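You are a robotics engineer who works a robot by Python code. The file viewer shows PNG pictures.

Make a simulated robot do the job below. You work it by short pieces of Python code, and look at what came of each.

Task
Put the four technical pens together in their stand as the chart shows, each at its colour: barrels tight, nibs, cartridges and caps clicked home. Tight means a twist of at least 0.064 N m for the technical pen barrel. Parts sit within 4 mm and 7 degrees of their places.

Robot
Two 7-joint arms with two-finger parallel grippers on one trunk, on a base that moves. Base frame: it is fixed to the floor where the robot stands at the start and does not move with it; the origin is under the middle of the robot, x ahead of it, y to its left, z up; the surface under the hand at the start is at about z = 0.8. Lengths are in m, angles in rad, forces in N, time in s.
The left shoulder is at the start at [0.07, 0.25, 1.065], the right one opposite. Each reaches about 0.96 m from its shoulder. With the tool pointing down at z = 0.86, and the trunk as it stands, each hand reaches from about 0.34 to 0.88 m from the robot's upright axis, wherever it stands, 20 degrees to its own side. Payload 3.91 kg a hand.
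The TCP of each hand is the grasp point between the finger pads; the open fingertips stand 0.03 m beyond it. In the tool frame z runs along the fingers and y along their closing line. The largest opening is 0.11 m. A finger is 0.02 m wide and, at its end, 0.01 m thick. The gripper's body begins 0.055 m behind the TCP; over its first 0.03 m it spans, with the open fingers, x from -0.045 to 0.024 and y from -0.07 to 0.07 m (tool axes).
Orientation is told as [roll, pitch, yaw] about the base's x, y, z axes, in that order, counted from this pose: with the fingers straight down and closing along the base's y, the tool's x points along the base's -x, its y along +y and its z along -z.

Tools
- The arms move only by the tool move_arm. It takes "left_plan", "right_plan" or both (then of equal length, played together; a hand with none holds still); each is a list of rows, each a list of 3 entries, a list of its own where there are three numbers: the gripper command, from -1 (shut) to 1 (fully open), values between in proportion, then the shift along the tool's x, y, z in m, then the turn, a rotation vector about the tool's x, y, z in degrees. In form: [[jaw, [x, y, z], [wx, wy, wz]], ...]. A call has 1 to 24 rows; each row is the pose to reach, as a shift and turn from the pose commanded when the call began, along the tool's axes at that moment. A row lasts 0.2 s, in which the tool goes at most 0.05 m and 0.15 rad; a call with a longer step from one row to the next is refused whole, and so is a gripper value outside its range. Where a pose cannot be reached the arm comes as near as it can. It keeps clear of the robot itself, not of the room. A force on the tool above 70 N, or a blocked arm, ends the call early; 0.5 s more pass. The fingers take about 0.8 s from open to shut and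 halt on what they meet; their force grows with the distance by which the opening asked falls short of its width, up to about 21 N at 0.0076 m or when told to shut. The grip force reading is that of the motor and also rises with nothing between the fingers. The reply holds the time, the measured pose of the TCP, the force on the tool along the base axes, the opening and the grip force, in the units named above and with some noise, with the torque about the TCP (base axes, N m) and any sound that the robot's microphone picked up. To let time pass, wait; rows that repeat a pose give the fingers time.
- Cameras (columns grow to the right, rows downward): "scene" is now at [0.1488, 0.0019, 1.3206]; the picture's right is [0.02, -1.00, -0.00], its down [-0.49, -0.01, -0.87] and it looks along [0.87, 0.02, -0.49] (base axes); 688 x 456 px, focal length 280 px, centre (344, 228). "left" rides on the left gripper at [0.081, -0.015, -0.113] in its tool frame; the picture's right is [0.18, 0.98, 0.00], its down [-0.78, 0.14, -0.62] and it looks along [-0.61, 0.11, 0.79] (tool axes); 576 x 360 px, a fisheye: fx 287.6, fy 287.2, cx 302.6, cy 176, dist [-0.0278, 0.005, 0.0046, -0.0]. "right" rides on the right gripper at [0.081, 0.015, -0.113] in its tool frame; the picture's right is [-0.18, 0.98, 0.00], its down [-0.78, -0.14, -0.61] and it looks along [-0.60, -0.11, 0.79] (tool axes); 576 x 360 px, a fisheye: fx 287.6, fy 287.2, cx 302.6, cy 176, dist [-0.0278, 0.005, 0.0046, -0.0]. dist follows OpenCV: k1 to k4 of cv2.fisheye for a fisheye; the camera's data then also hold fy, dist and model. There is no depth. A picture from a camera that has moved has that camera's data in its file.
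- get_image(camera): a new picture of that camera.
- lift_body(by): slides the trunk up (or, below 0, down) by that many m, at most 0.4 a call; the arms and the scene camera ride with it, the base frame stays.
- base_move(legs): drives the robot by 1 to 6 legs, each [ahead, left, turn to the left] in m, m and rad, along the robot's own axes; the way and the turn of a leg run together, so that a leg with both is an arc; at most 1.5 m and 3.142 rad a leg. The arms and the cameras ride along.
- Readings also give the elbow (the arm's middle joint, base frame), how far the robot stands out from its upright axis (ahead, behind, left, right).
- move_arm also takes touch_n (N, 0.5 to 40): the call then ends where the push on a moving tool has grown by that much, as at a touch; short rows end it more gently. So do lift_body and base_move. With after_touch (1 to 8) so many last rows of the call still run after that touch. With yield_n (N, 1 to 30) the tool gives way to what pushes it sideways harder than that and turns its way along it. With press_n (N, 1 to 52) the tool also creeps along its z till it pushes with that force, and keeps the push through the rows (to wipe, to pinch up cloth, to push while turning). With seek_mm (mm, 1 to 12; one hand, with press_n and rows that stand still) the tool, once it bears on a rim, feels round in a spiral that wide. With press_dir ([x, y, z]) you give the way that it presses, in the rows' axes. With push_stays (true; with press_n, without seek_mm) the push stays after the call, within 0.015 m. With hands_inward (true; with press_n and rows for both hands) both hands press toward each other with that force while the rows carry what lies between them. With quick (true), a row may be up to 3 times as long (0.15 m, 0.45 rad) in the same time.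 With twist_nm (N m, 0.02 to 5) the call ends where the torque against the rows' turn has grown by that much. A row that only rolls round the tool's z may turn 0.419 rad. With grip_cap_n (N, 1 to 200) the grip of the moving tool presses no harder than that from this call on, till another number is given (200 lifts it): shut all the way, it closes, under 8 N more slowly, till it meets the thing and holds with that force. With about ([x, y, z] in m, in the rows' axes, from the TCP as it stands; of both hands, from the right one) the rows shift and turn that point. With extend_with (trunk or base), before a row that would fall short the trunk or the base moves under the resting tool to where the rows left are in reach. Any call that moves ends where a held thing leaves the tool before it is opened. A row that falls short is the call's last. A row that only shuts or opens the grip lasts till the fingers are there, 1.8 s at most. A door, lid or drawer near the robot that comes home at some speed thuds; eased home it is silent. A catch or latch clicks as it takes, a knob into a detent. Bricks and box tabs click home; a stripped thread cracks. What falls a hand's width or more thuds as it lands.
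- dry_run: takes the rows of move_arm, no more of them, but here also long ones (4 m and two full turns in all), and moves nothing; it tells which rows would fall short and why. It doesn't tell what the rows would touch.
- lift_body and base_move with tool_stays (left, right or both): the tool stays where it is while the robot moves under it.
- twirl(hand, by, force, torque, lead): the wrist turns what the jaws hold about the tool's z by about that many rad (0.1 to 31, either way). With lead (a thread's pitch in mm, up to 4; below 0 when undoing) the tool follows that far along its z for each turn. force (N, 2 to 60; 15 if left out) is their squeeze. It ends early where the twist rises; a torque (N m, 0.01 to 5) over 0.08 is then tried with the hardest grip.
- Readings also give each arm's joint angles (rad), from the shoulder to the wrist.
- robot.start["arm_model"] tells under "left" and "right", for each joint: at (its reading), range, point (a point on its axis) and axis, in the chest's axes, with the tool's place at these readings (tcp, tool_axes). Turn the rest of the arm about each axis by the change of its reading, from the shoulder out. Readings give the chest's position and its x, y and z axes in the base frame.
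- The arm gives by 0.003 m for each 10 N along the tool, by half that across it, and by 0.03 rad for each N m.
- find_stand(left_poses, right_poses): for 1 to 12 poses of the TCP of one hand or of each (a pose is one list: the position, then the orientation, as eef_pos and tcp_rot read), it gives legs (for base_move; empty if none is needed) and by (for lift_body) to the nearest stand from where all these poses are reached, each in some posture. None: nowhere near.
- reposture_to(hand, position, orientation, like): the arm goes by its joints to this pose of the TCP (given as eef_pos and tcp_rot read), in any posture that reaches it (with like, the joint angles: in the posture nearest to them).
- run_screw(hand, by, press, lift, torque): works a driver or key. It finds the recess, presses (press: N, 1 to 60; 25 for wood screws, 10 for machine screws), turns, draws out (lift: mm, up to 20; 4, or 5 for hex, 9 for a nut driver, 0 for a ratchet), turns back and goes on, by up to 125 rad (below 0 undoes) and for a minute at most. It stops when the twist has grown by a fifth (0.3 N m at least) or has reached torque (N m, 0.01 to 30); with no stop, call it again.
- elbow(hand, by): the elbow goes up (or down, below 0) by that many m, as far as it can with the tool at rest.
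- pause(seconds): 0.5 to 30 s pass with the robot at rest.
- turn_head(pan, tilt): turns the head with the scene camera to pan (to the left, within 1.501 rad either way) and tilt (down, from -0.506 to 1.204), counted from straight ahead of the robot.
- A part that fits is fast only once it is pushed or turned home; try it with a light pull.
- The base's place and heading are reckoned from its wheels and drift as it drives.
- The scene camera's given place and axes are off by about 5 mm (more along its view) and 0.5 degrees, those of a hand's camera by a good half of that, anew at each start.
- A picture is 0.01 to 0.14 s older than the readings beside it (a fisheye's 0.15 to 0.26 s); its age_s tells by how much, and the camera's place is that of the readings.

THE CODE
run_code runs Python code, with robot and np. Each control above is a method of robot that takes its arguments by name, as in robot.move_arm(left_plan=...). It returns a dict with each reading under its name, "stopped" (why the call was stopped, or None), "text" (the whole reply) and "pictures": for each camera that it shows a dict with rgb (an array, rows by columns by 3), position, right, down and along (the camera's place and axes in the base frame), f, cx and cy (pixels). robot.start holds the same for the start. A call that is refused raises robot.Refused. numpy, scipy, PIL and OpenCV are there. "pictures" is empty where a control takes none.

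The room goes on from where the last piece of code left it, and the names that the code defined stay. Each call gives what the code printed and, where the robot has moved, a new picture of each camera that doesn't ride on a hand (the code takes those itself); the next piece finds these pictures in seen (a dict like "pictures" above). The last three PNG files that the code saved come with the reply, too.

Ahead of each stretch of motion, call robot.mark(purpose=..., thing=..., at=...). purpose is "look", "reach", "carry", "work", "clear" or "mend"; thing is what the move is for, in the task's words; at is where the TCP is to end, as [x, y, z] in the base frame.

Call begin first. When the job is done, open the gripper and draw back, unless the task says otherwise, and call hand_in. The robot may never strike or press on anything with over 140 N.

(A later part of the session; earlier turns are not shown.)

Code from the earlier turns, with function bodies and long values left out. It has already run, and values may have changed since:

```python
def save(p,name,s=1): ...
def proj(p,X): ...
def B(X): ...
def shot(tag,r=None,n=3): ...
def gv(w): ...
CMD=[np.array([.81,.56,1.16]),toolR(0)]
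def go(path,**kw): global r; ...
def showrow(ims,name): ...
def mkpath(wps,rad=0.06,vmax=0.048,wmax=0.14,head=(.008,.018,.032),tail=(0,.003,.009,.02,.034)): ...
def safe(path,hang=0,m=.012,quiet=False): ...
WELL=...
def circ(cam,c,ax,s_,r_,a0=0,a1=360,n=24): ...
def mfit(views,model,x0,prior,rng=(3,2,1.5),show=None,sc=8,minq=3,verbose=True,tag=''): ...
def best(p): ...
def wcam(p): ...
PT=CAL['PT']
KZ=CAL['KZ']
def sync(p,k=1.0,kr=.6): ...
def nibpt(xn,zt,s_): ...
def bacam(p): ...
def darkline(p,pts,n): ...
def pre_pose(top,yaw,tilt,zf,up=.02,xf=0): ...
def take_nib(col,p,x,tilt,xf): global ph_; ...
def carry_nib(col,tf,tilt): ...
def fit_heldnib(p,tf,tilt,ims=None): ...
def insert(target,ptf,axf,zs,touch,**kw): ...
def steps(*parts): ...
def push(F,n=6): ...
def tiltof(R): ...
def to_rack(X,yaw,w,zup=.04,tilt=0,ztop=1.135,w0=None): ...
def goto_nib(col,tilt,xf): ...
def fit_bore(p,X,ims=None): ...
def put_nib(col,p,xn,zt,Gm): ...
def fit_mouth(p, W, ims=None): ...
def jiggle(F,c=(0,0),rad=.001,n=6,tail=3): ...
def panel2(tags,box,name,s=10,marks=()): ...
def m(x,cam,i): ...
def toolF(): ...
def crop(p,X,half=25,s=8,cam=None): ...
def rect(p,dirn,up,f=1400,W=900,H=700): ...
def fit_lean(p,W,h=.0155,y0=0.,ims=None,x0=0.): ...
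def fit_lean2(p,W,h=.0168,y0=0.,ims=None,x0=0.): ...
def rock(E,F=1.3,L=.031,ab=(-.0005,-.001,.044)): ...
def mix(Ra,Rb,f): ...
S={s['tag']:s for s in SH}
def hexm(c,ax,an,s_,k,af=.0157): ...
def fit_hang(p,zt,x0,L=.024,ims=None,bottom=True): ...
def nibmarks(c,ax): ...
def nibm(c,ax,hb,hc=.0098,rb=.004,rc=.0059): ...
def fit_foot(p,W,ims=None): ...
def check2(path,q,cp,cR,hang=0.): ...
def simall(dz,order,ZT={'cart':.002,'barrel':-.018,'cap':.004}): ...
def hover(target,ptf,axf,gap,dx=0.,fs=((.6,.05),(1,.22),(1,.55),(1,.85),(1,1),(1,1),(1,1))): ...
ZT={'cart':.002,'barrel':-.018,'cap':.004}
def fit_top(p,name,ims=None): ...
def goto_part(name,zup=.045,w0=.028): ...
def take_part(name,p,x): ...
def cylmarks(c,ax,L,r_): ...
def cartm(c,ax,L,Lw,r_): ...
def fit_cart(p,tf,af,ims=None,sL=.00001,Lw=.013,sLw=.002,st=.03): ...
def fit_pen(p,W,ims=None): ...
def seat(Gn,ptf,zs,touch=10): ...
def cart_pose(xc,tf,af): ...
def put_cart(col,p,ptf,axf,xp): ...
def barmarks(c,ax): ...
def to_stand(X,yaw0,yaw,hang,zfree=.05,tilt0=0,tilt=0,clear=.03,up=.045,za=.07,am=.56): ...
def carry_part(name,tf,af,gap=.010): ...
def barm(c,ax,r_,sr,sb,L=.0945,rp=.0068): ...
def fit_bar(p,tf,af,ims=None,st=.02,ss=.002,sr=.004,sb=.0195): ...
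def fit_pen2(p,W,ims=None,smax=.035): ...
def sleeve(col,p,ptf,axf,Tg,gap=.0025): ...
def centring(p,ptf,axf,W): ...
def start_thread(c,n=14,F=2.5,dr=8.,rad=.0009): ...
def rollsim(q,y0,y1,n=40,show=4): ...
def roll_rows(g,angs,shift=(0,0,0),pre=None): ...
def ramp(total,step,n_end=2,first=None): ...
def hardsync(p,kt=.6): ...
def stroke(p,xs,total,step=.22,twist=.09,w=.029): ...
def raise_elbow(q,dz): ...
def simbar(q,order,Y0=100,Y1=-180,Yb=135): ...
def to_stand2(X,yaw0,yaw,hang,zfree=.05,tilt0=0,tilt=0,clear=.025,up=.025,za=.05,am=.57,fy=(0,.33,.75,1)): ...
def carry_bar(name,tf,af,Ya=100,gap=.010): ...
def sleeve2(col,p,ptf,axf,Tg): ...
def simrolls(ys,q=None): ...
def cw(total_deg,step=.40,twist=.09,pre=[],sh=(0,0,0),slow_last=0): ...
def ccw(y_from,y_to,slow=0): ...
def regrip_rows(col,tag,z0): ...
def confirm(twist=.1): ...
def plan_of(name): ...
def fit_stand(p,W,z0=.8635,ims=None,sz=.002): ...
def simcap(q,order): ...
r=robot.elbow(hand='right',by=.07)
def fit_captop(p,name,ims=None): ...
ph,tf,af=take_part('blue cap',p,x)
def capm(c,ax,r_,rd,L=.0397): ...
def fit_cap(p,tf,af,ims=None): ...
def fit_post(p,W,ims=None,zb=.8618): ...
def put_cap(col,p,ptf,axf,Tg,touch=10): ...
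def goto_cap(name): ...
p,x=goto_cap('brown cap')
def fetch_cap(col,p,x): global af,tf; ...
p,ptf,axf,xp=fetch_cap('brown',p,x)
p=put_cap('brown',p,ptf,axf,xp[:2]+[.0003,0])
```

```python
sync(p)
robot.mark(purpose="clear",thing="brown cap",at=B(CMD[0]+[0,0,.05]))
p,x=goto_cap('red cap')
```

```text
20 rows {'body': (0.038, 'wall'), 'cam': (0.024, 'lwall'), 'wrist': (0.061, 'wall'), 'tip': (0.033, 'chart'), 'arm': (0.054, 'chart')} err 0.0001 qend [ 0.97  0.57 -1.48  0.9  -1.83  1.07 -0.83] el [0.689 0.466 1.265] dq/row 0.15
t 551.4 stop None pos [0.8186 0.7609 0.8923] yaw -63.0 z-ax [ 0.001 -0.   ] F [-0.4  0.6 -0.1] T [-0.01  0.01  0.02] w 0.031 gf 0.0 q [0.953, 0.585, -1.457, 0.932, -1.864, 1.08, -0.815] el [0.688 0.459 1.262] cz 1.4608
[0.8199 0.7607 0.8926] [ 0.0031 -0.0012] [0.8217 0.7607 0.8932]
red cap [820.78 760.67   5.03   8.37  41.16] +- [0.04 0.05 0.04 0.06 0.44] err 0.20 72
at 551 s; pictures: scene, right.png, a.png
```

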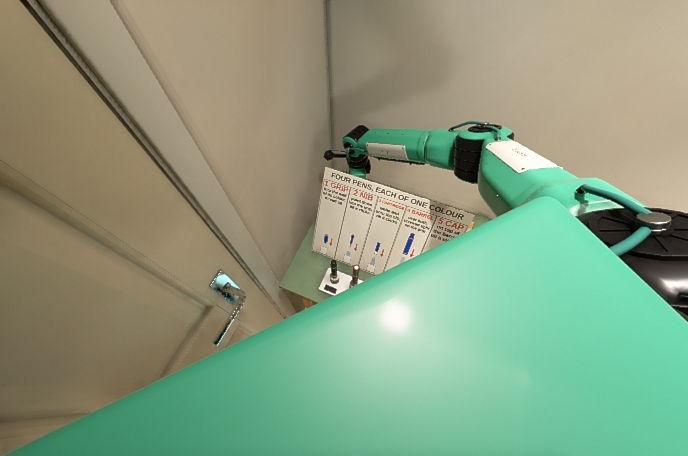

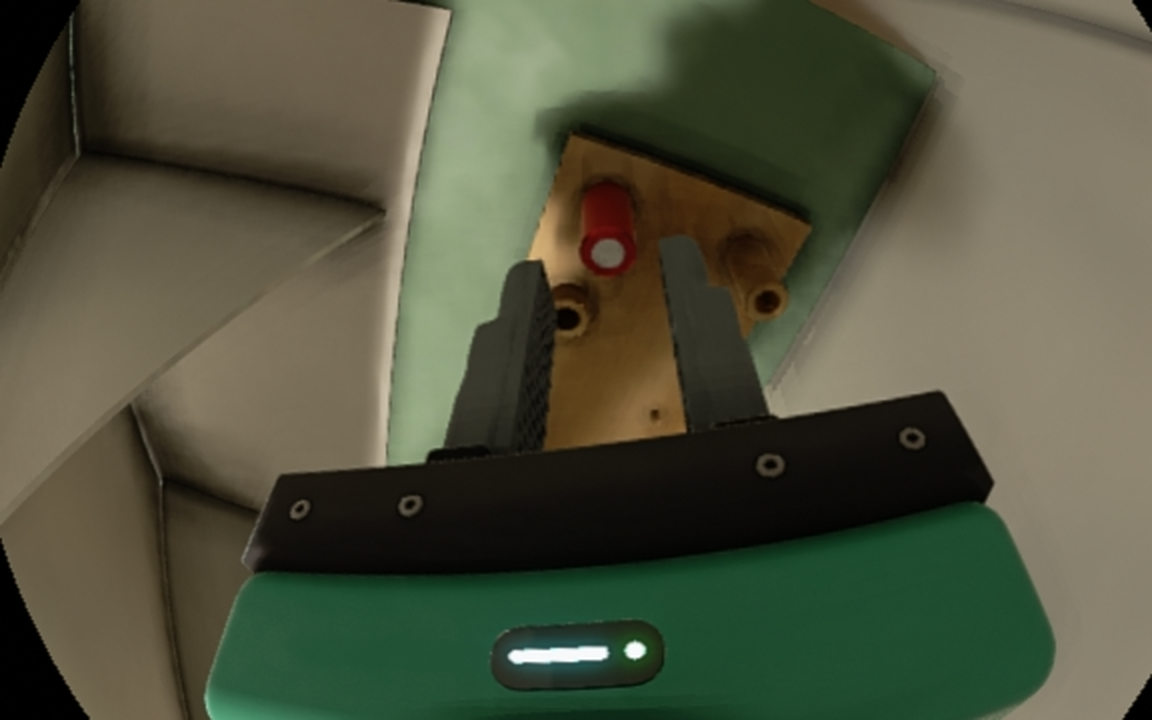

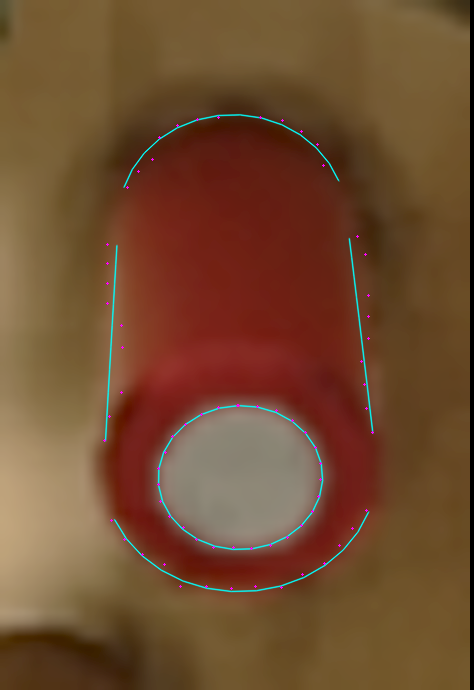

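```python
p,ptf,axf,xp=fetch_cap('red',p,x)
```

```text
t 553.3 stop None pos [0.8206 0.7613 0.8518] yaw -63.5 z-ax [-0.002 -0.002] F [ 1.   1.  -0.4] T [-0.01  0.01 -0.01] w 0.0171 gf 20.7 q [0.911, 0.496, -1.449, 0.75, -1.841, 1.016, -0.901] el [0.669 0.483 1.244] cz 1.4608
top in fingers [-0.0003 -0.0013  0.0051] axis [0.002 0.    1.   ] w 0.0171
21 rows {'body': (0.039, 'wall'), 'cam': (0.024, 'lwall'), 'wrist': (0.062, 'wall'), 'tip': (0.032, 'chart'), 'arm': (0.029, 'chart')} err 0.0002 qend [ 0.71  1.18 -1.69  2.4  -2.5   1.26  0.15] el [0.69  0.226 1.331] dq/row 0.17
t 557.6 stop None pos [0.4858 0.5074 1.0104] yaw -60.6 z-ax [0.001 0.003] F [0.3 0.3 0.2] T [ 0.03  0.01 -0.02] w 0.0171 gf 20.6 q [0.738, 1.178, -1.721, 2.409, -2.512, 1.255, 0.169] el [0.695 0.234 1.332] cz 1.4597
[0.4868 0.5077 1.0105] [0.0018 0.0018] [0.4855 0.5064 1.0108]
cap [-1.17 -0.25 15.99  1.14  8.63  5.04] +- [0.06 0.06 3.77 2.35 0.06 0.05] err 0.19 56
post [486.58 506.64   5.2    2.2    8.62] +- [0.14 0.14 2.21 1.8  0.07] err 0.21 65
[-0.0007 -0.0001  0.0448] [0.002 0.    1.   ] [0.4871 0.5071 0.9657]
at 558 s; pictures: scene, a.png, right.png
```

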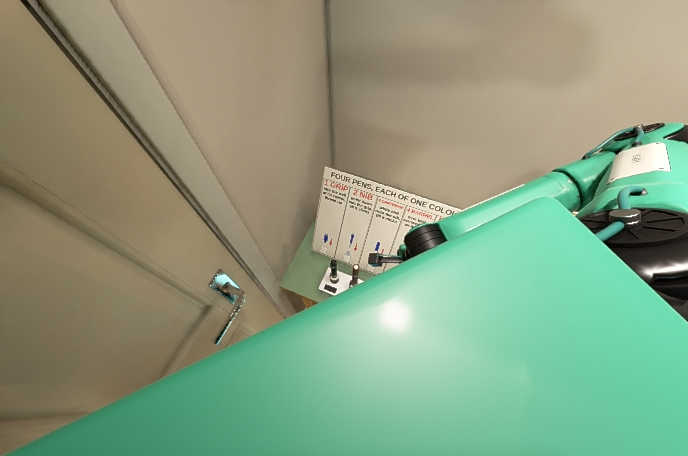

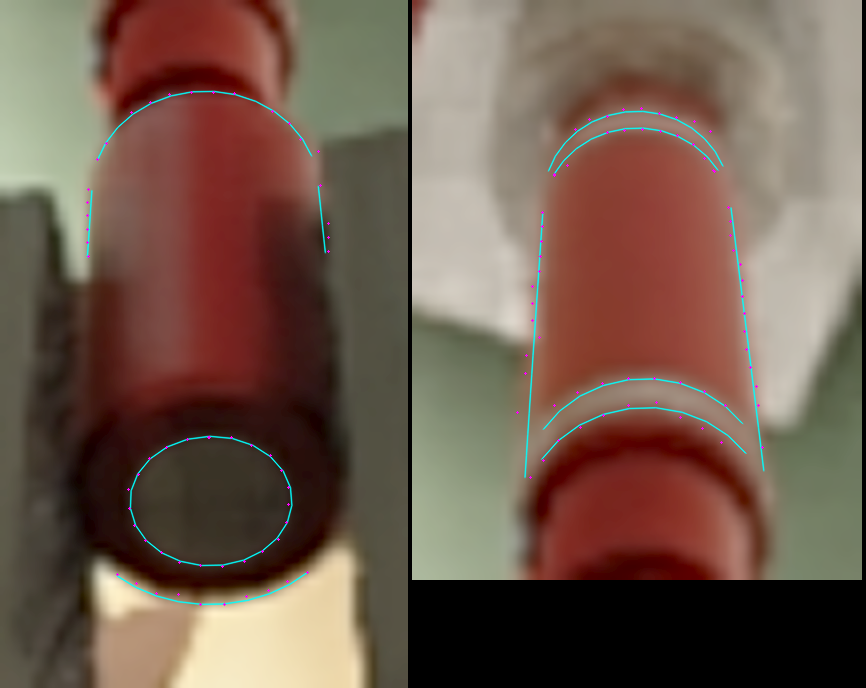

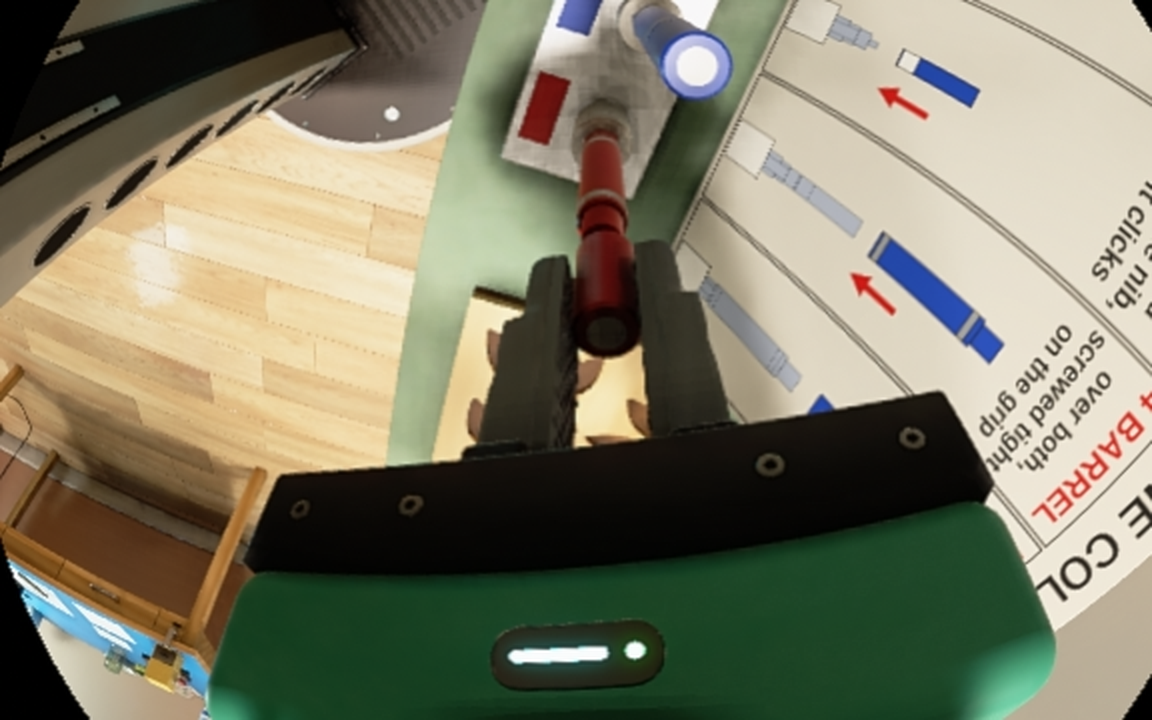

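```python
p=put_cap('red',p,ptf,axf,xp[:2])
```

```text
t 560.8 stop stopped in row 13 (right hand): the force on the tool changed by as much as was asked; the commanded pose now lies on the row's line, as far along as the tool got pos [0.4855 0.5069 0.9856] yaw -60.5 z-ax [-0.004 -0.002] F [-0.5 -0.4  2.4] T [-0.07  0.04  0.01] w 0.0171 gf 20.9 q [0.703, 1.148, -1.728, 2.347, -2.539, 1.218, 0.164] el [0.691 0.233 1.317] cz 1.4596
   >> heard: snap
   >> stopped in row 13 (right hand): the force on the tool changed by as much as was asked; the commanded pose now lies on the row's line, as far along as the tool got
bottom [0.4865 0.5063 0.9414] [-0.004 -0.001 -1.   ] [-0.1 -0.6 -2.4]
at 561 s; pictures: scene, a.png
```

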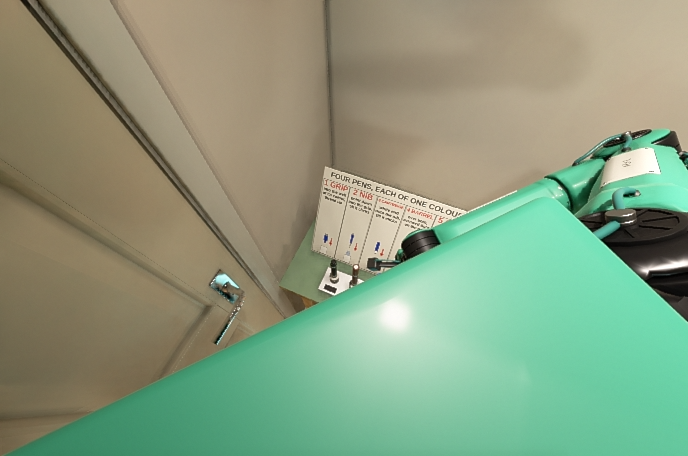

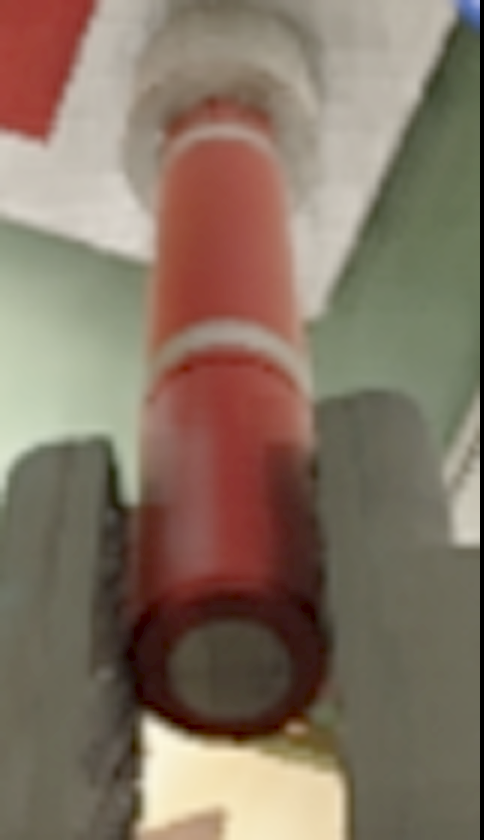

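```python
sync(p)
robot.mark(purpose="clear",thing="red cap",at=B(CMD[0]+np.array([0,0,.05])))
p,x=goto_cap('black cap')
```

```text
20 rows {'body': (0.046, 'wall'), 'cam': (0.062, 'chart'), 'wrist': (0.061, 'chart'), 'tip': (0.033, 'chart'), 'arm': (0.057, 'chart')} err 0.0001 qend [ 0.89  0.9  -1.53  1.27 -1.86  0.98 -0.75] el [0.709 0.337 1.294] dq/row 0.15
t 564.9 stop None pos [0.8137 0.622  0.8911] yaw -63.4 z-ax [-0.001  0.004] F [0.1 0.1 0.2] T [-0.02 -0.    0.04] w 0.0311 gf 0.0 q [0.874, 0.911, -1.517, 1.285, -1.871, 0.976, -0.745] el [0.711 0.333 1.292] cz 1.4603
[0.8144 0.6222 0.8913] [0.0003 0.0037] [0.8143 0.6226 0.8932]
black cap [814.1  622.88   4.97   8.4   41.72] +- [0.04 0.05 0.04 0.04 0.34] err 0.11 76
at 565 s; pictures: scene, right.png, a.png
```

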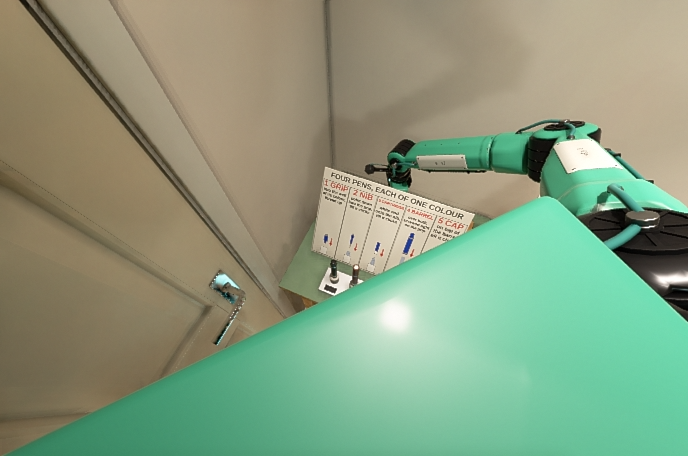

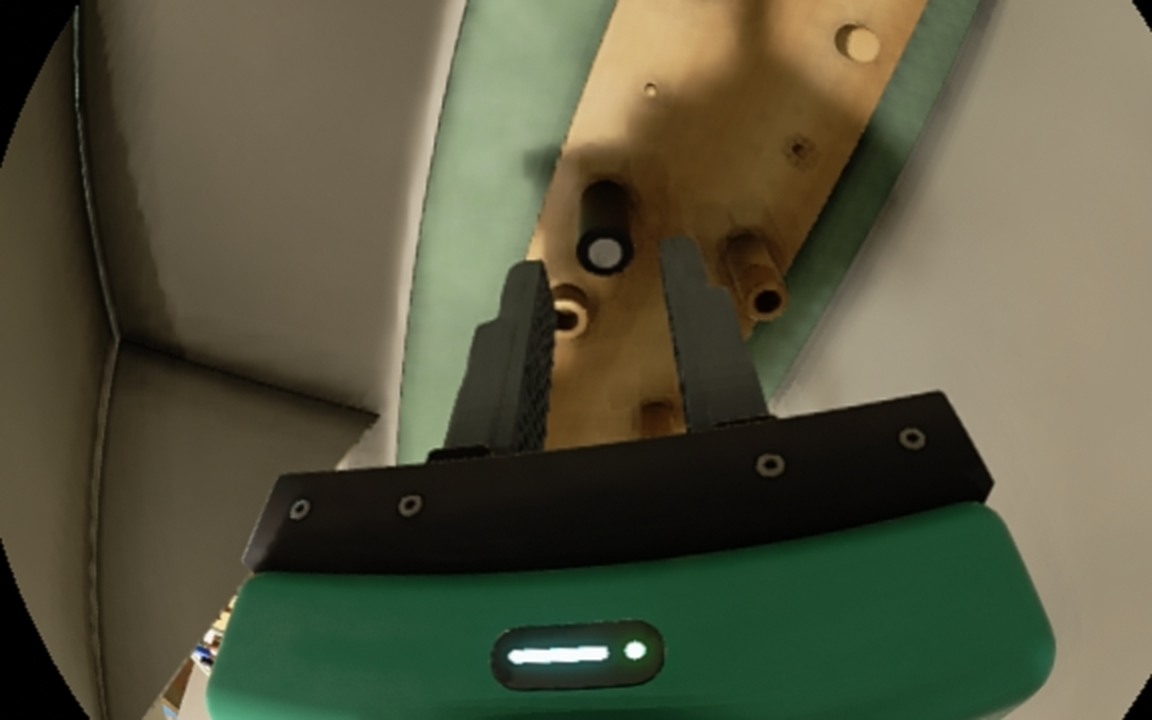

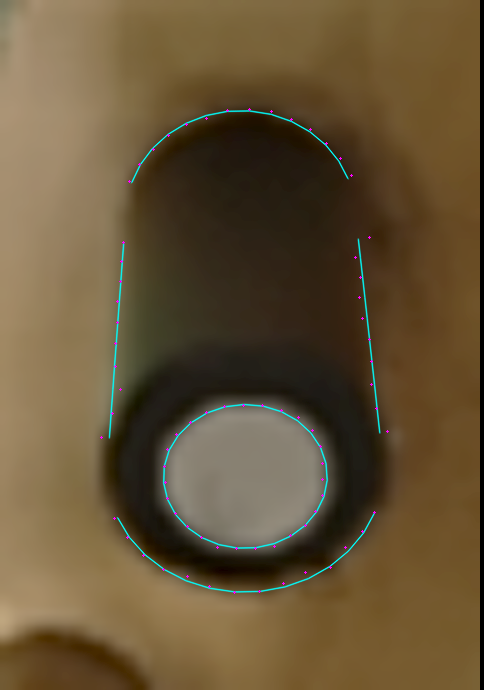

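```python
p,ptf,axf,xp=fetch_cap('black',p,x)
```

```text
t 566.7 stop None pos [0.8132 0.6247 0.8502] yaw -63.4 z-ax [ 0.001 -0.002] F [ 0.6 -0.7  0.6] T [0. 0. 0.] w 0.0173 gf 21.1 q [0.831, 0.84, -1.52, 1.164, -1.866, 0.922, -0.787] el [0.702 0.353 1.27 ] cz 1.4603
top in fingers [-0.0013 -0.0002  0.0039] axis [ 0.004 -0.     1.   ] w 0.0173
19 rows {'body': (0.045, 'wall'), 'cam': (0.062, 'chart'), 'wrist': (0.06, 'chart'), 'tip': (0.031, 'chart'), 'arm': (0.038, 'chart')} err 0.0002 qend [ 0.93  0.71 -1.61  2.05 -2.22  1.41  0.15] el [0.701 0.41  1.271] dq/row 0.12
t 570.6 stop None pos [0.4867 0.7048 1.0116] yaw -60.4 z-ax [-0.002 -0.   ] F [-0.1  0.   0.3] T [ 0.01 -0.02  0.  ] w 0.0172 gf 21.1 q [0.932, 0.714, -1.604, 2.066, -2.215, 1.417, 0.161] el [0.701 0.41  1.271] cz 1.4591
[0.4883 0.7052 1.0123] [-0.0002 -0.0015] [0.4876 0.7045 1.0096]
cap [ 0.52 -0.07 29.24 -5.99  8.37  5.01] +- [0.05 0.05 4.59 2.24 0.05 0.04] err 0.18 55
post [489.01 703.56  -0.22  -0.41   8.78] +- [0.13 0.12 2.05 1.68 0.06] err 0.22 73
[ 0.0013 -0.0002  0.0436] [0.01 0.   1.  ] [0.4876 0.7062 0.9687]
at 571 s; pictures: scene, a.png, right.png
```

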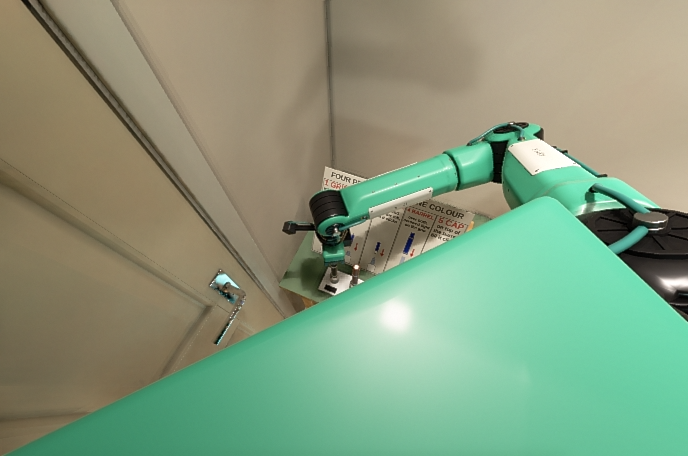

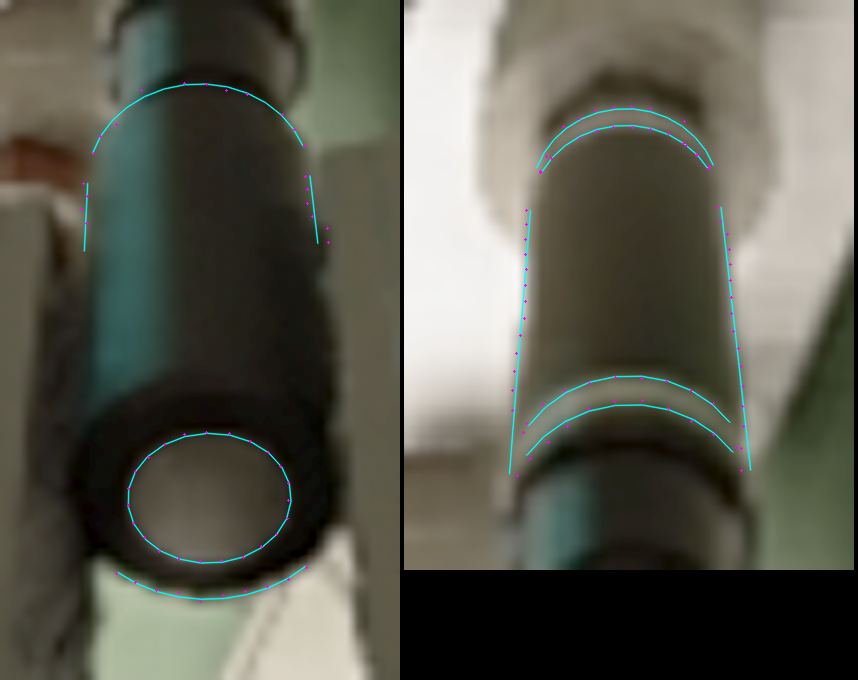

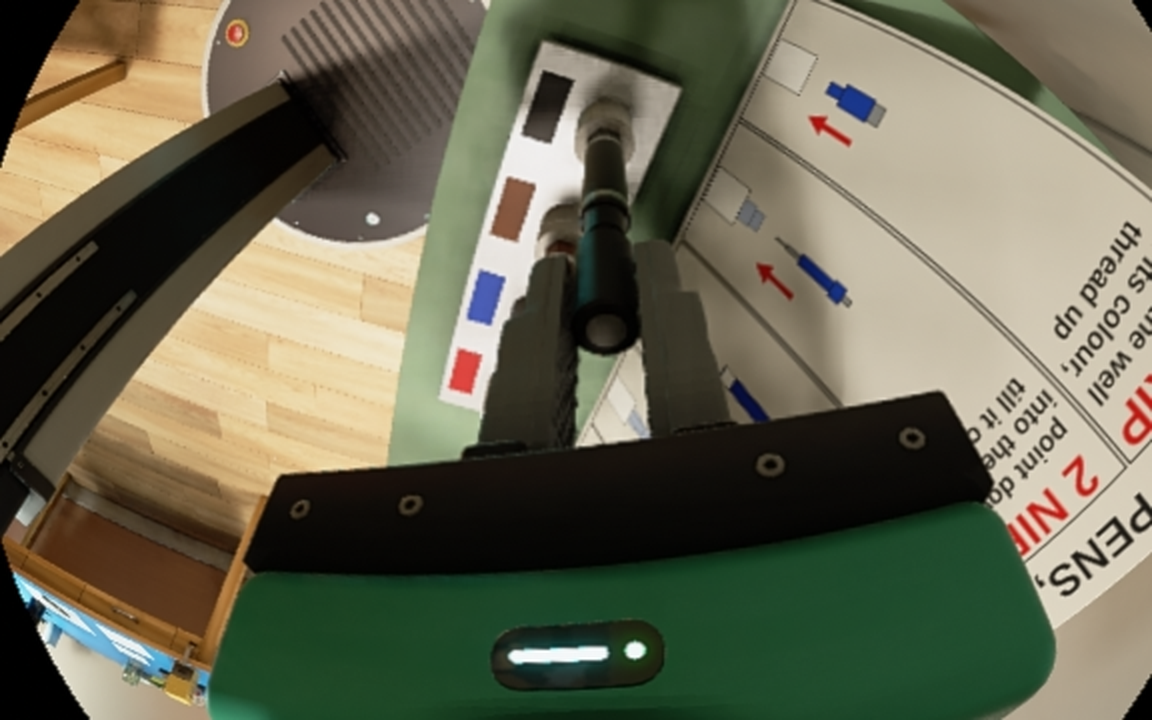

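```python
import inspect,dis
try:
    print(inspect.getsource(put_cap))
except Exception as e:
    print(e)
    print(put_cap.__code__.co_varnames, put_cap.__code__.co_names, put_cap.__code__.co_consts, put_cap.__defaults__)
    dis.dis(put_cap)
print(ptf,axf,xp)
```

```text
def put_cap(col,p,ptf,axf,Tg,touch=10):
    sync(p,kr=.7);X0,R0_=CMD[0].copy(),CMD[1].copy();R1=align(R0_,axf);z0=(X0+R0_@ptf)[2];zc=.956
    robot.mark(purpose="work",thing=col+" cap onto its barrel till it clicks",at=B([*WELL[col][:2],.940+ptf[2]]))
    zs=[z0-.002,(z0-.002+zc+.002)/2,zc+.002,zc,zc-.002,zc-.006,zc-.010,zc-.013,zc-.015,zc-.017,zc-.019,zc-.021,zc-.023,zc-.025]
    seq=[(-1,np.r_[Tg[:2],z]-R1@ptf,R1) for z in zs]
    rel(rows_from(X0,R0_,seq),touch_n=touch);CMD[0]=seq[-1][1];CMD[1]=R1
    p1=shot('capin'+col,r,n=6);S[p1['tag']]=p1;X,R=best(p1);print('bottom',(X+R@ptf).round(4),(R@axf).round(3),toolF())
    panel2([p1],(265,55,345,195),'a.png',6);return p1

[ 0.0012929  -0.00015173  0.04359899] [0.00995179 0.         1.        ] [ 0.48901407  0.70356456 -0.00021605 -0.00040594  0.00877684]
at 571 s; pictures: none, as the robot has not moved
```

```python
p=put_cap('black',p,ptf,axf,xp[:2])
```

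```text
t 573.4 stop stopped in row 12 (right hand): the force on the tool changed by as much as was asked; the commanded pose now lies on the row's line, as far along as the tool got pos [0.487  0.7042 0.9849] yaw -60.4 z-ax [ 0.002 -0.009] F [ 0.4  0.1 -0.5] T [ 0.04  0.   -0.01] w 0.0172 gf 21.1 q [0.899, 0.702, -1.621, 2.014, -2.25, 1.384, 0.145] el [0.697 0.409 1.259] cz 1.4589
   >> heard: snap
   >> stopped in row 12 (right hand): the force on the tool changed by as much as was asked; the commanded pose now lies on the row's line, as far along as the tool got
bottom [0.4881 0.7049 0.942 ] [-0.002  0.    -1.   ] [-0.1  0.4  0.5]
at 573 s; pictures: scene, a.png
```

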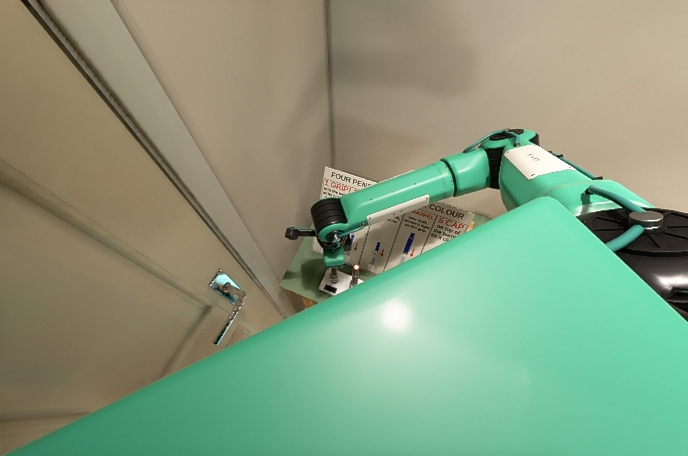

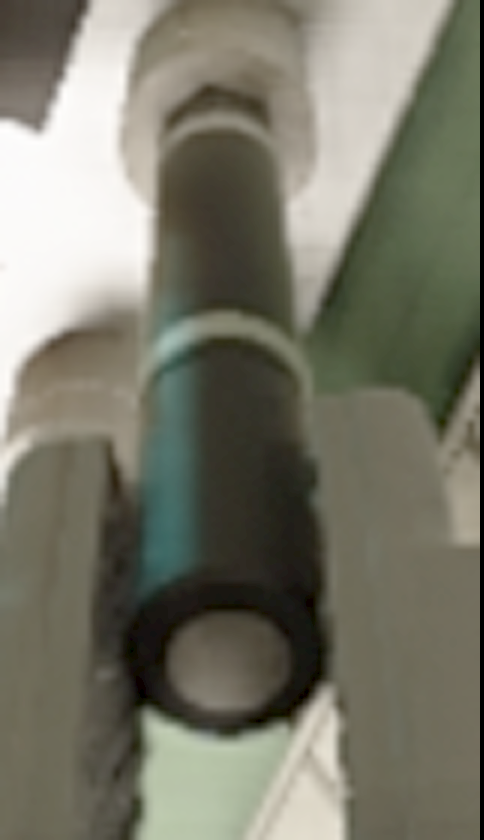

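```python
sync(p)
X0=CMD[0].copy();print(X0,r['right_joint angles'])
yw=-60.4
Xe=np.array([0.465,0.645,1.11])
g0=gv(.034)
pth=mkpath([[*X0,yw,0,g0],[X0[0],X0[1],X0[2]+.075,yw,0,g0],[*Xe,yw,0,1]],rad=.025)
pth=np.vstack([[[*X0,yw,0,g0]]*2,pth])
print(pth.round(3))
safe(pth,m=.012)
```

```text
[0.48875464 0.7041815  0.98563872] [0.899, 0.702, -1.621, 2.014, -2.25, 1.384, 0.145]
[[  0.489   0.704   0.986 -60.4     0.     -0.382]
 [  0.489   0.704   0.986 -60.4     0.     -0.382]
 [  0.489   0.704   0.992 -60.4     0.     -0.382]
 [  0.489   0.704   1.006 -60.4     0.     -0.382]
 [  0.489   0.704   1.03  -60.4     0.     -0.382]
 [  0.485   0.696   1.065 -60.4     0.     -0.187]
 [  0.475   0.67    1.089 -60.4     0.      0.41 ]
 [  0.469   0.655   1.102 -60.4     0.      0.777]
 [  0.466   0.647   1.108 -60.4     0.      0.948]
 [  0.465   0.645   1.11  -60.4     0.      1.   ]
 [  0.465   0.645   1.11  -60.4     0.      1.   ]
 [  0.465   0.645   1.11  -60.4     0.      1.   ]]
12 rows {'body': (0.112, 'chart'), 'cam': (0.082, 'lwall'), 'wrist': (0.14, 'lwall'), 'tip': (0.102, 'chart'), 'arm': (0.134, 'chart')} err 0.0002 qend [ 1.01  0.83 -1.54  2.38 -2.11  1.57  0.29] el [0.719 0.375 1.309] dq/row 0.11
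at 573 s; pictures: none, as the robot has not moved
```

```python
robot.mark(purpose="clear",thing="black cap",at=B(Xe))
go(pth)
p=shot('final',r,n=8);save(p,'right.png',2)
sc=robot.get_image(camera='scene')['pictures']['scene']['rgb']
from PIL import Image
Image.fromarray(sc[200:320,280:420]).resize((980,840),Image.BICUBIC).save('a.png')
```

```text
t 575.9 stop None pos [0.4627 0.6423 1.11  ] yaw -60.4 z-ax [ 0.005 -0.004] F [0.1 0.1 0.9] T [0.03 0.02 0.01] w 0.1101 gf 0.0 q [0.993, 0.834, -1.532, 2.395, -2.122, 1.593, 0.297] el [0.719 0.376 1.304] cz 1.4591
at 576 s; pictures: scene, right.png, a.png
```

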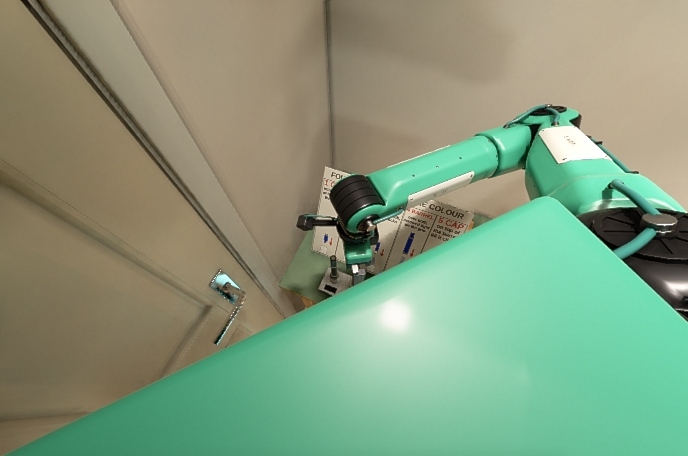

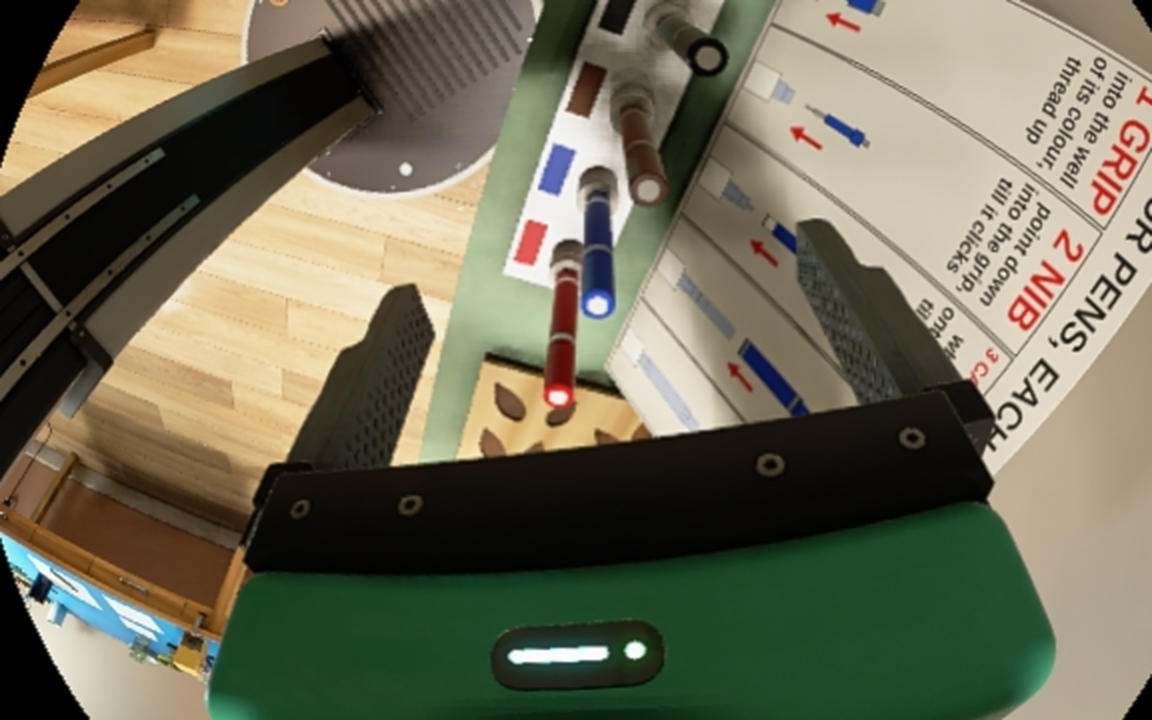

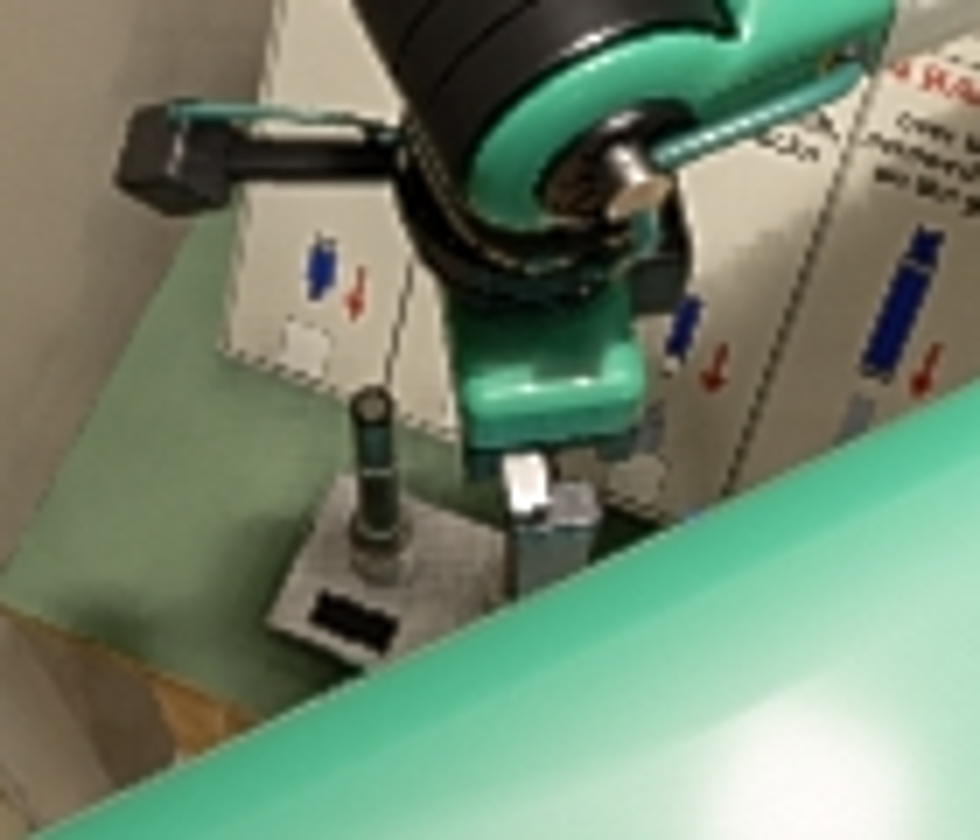

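```python
from PIL import ImageDraw
cam=wcam(p)
x0,y0,x1,y1=245,0,385,215;k=5
im=Image.fromarray(p['rgb'][y0:y1,x0:x1]).resize(((x1-x0)*k,(y1-y0)*k),Image.BICUBIC);im2=im.copy();d=ImageDraw.Draw(im2)
th=np.linspace(0,2*np.pi,40)
for c,W in WELL.items():
    for z,rad in((.8485,.0148),(.981,.0084),(.981,.005)):
        P=np.c_[W[0]+rad*np.cos(th),W[1]+rad*np.sin(th),np.full(40,z)]
        u=proj(cam,P);d.line([((a-x0+.5)*k,(b-y0+.5)*k) for a,b in u],fill=(0,255,255))
    for z,rad,t0,t1 in((.936,.0088,0,np.pi),(.8635,.0088,0,np.pi)):
        tt=np.linspace(t0,t1,20);P=np.c_[W[0]+rad*np.cos(tt),W[1]+rad*np.sin(tt),np.full(20,z)]
        u=proj(cam,P);d.line([((a-x0+.5)*k,(b-y0+.5)*k) for a,b in u],fill=(255,255,0))
    def m(x,cam,i): return [circ(cam,[x[0],x[1],.981],[0,0,1],0,x[2],-175,175,24)]
    def mw(x,cam,i): return [circ(cam,[x[0],x[1],.8485],[0,0,1],0,.0148,-100,100,24)]
    try:
        t=mfit([cam],m,[W[0],W[1],.005],[.003,.003,.0002],rng=(2.5,2,1.5),verbose=False)
        w=mfit([cam],mw,W[:2],[.003,.003],rng=(3,2,1.5),verbose=False)
        print(c,'top',(np.array(t[:2])*1e3).round(1),'well',(np.array(w[:2])*1e3).round(1),'WELL',(np.array(W[:2])*1e3).round(1),'lean deg',np.degrees(np.hypot(t[0]-w[0],t[1]-w[1])/.1325).round(2))
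    except Exception as e: print(c,e)
o=Image.new('RGB',(im.width*2,im.height));o.paste(im,(0,0));o.paste(im2,(im.width,0));o.save('a.png')
```

```text
black top [488.6 702.7] well [485.3 703.3] WELL [488.1 703.5] lean deg 1.47
brown top [487.7 636.8] well [487.7 637. ] WELL [487.7 637.4] lean deg 0.06
blue top [486.5 570.9] well [486.5 570.7] WELL [486.7 571.7] lean deg 0.1
red top [485.9 504.8] well [485.7 504.9] WELL [485.6 506.3] lean deg 0.08
at 576 s; pictures: a.png
```

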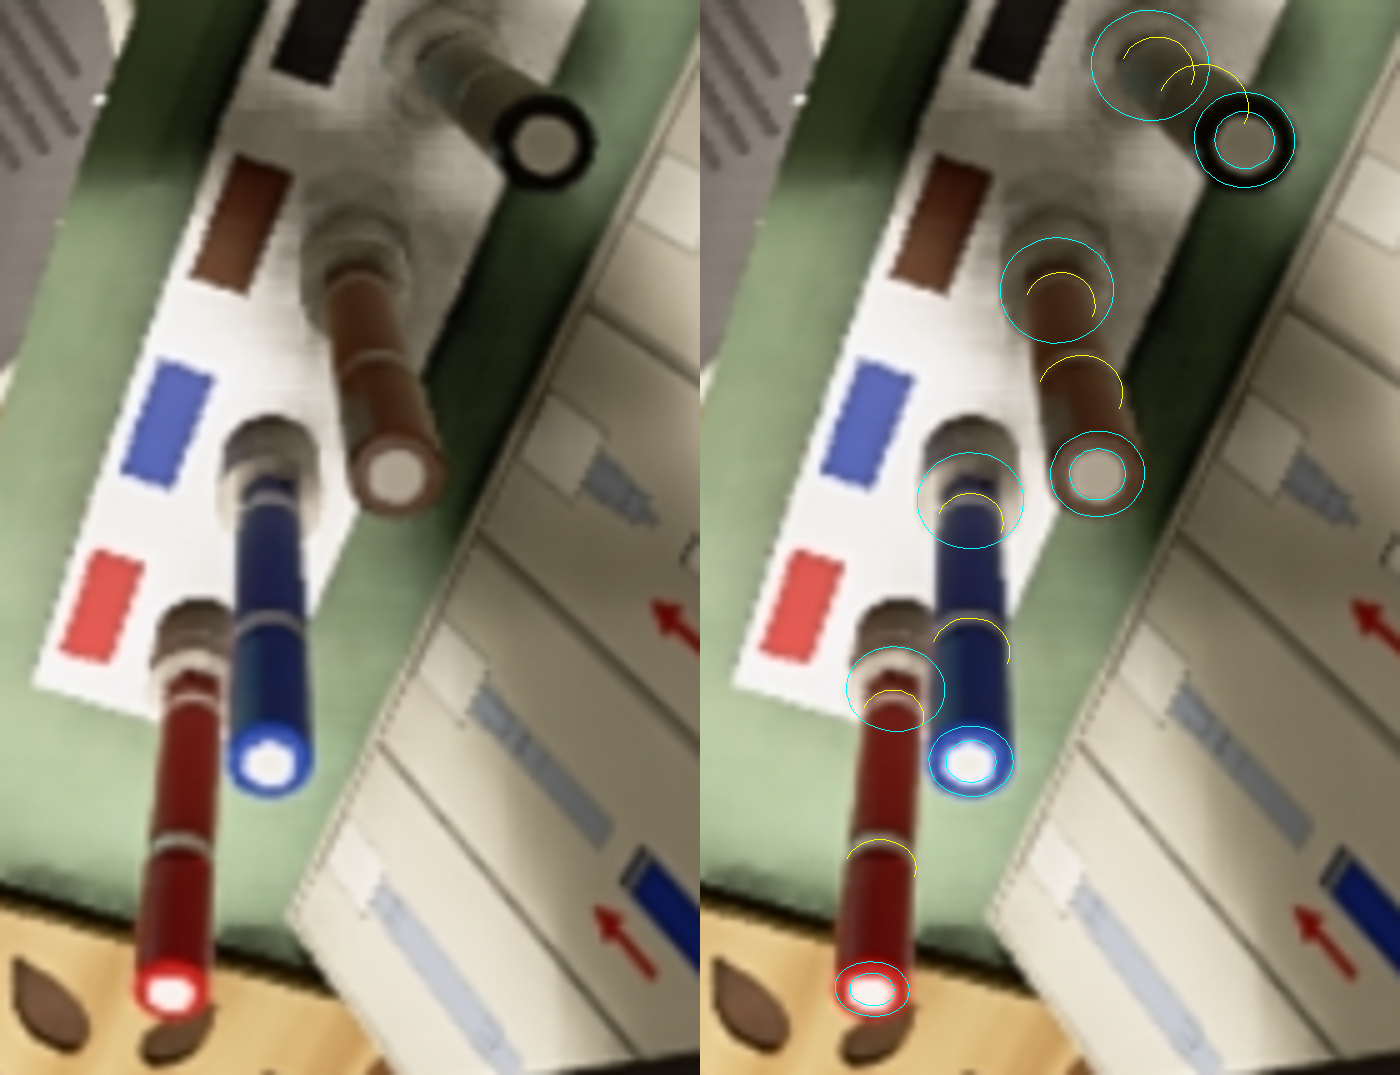

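Request:
hand_in()

```text
Handed in.
```

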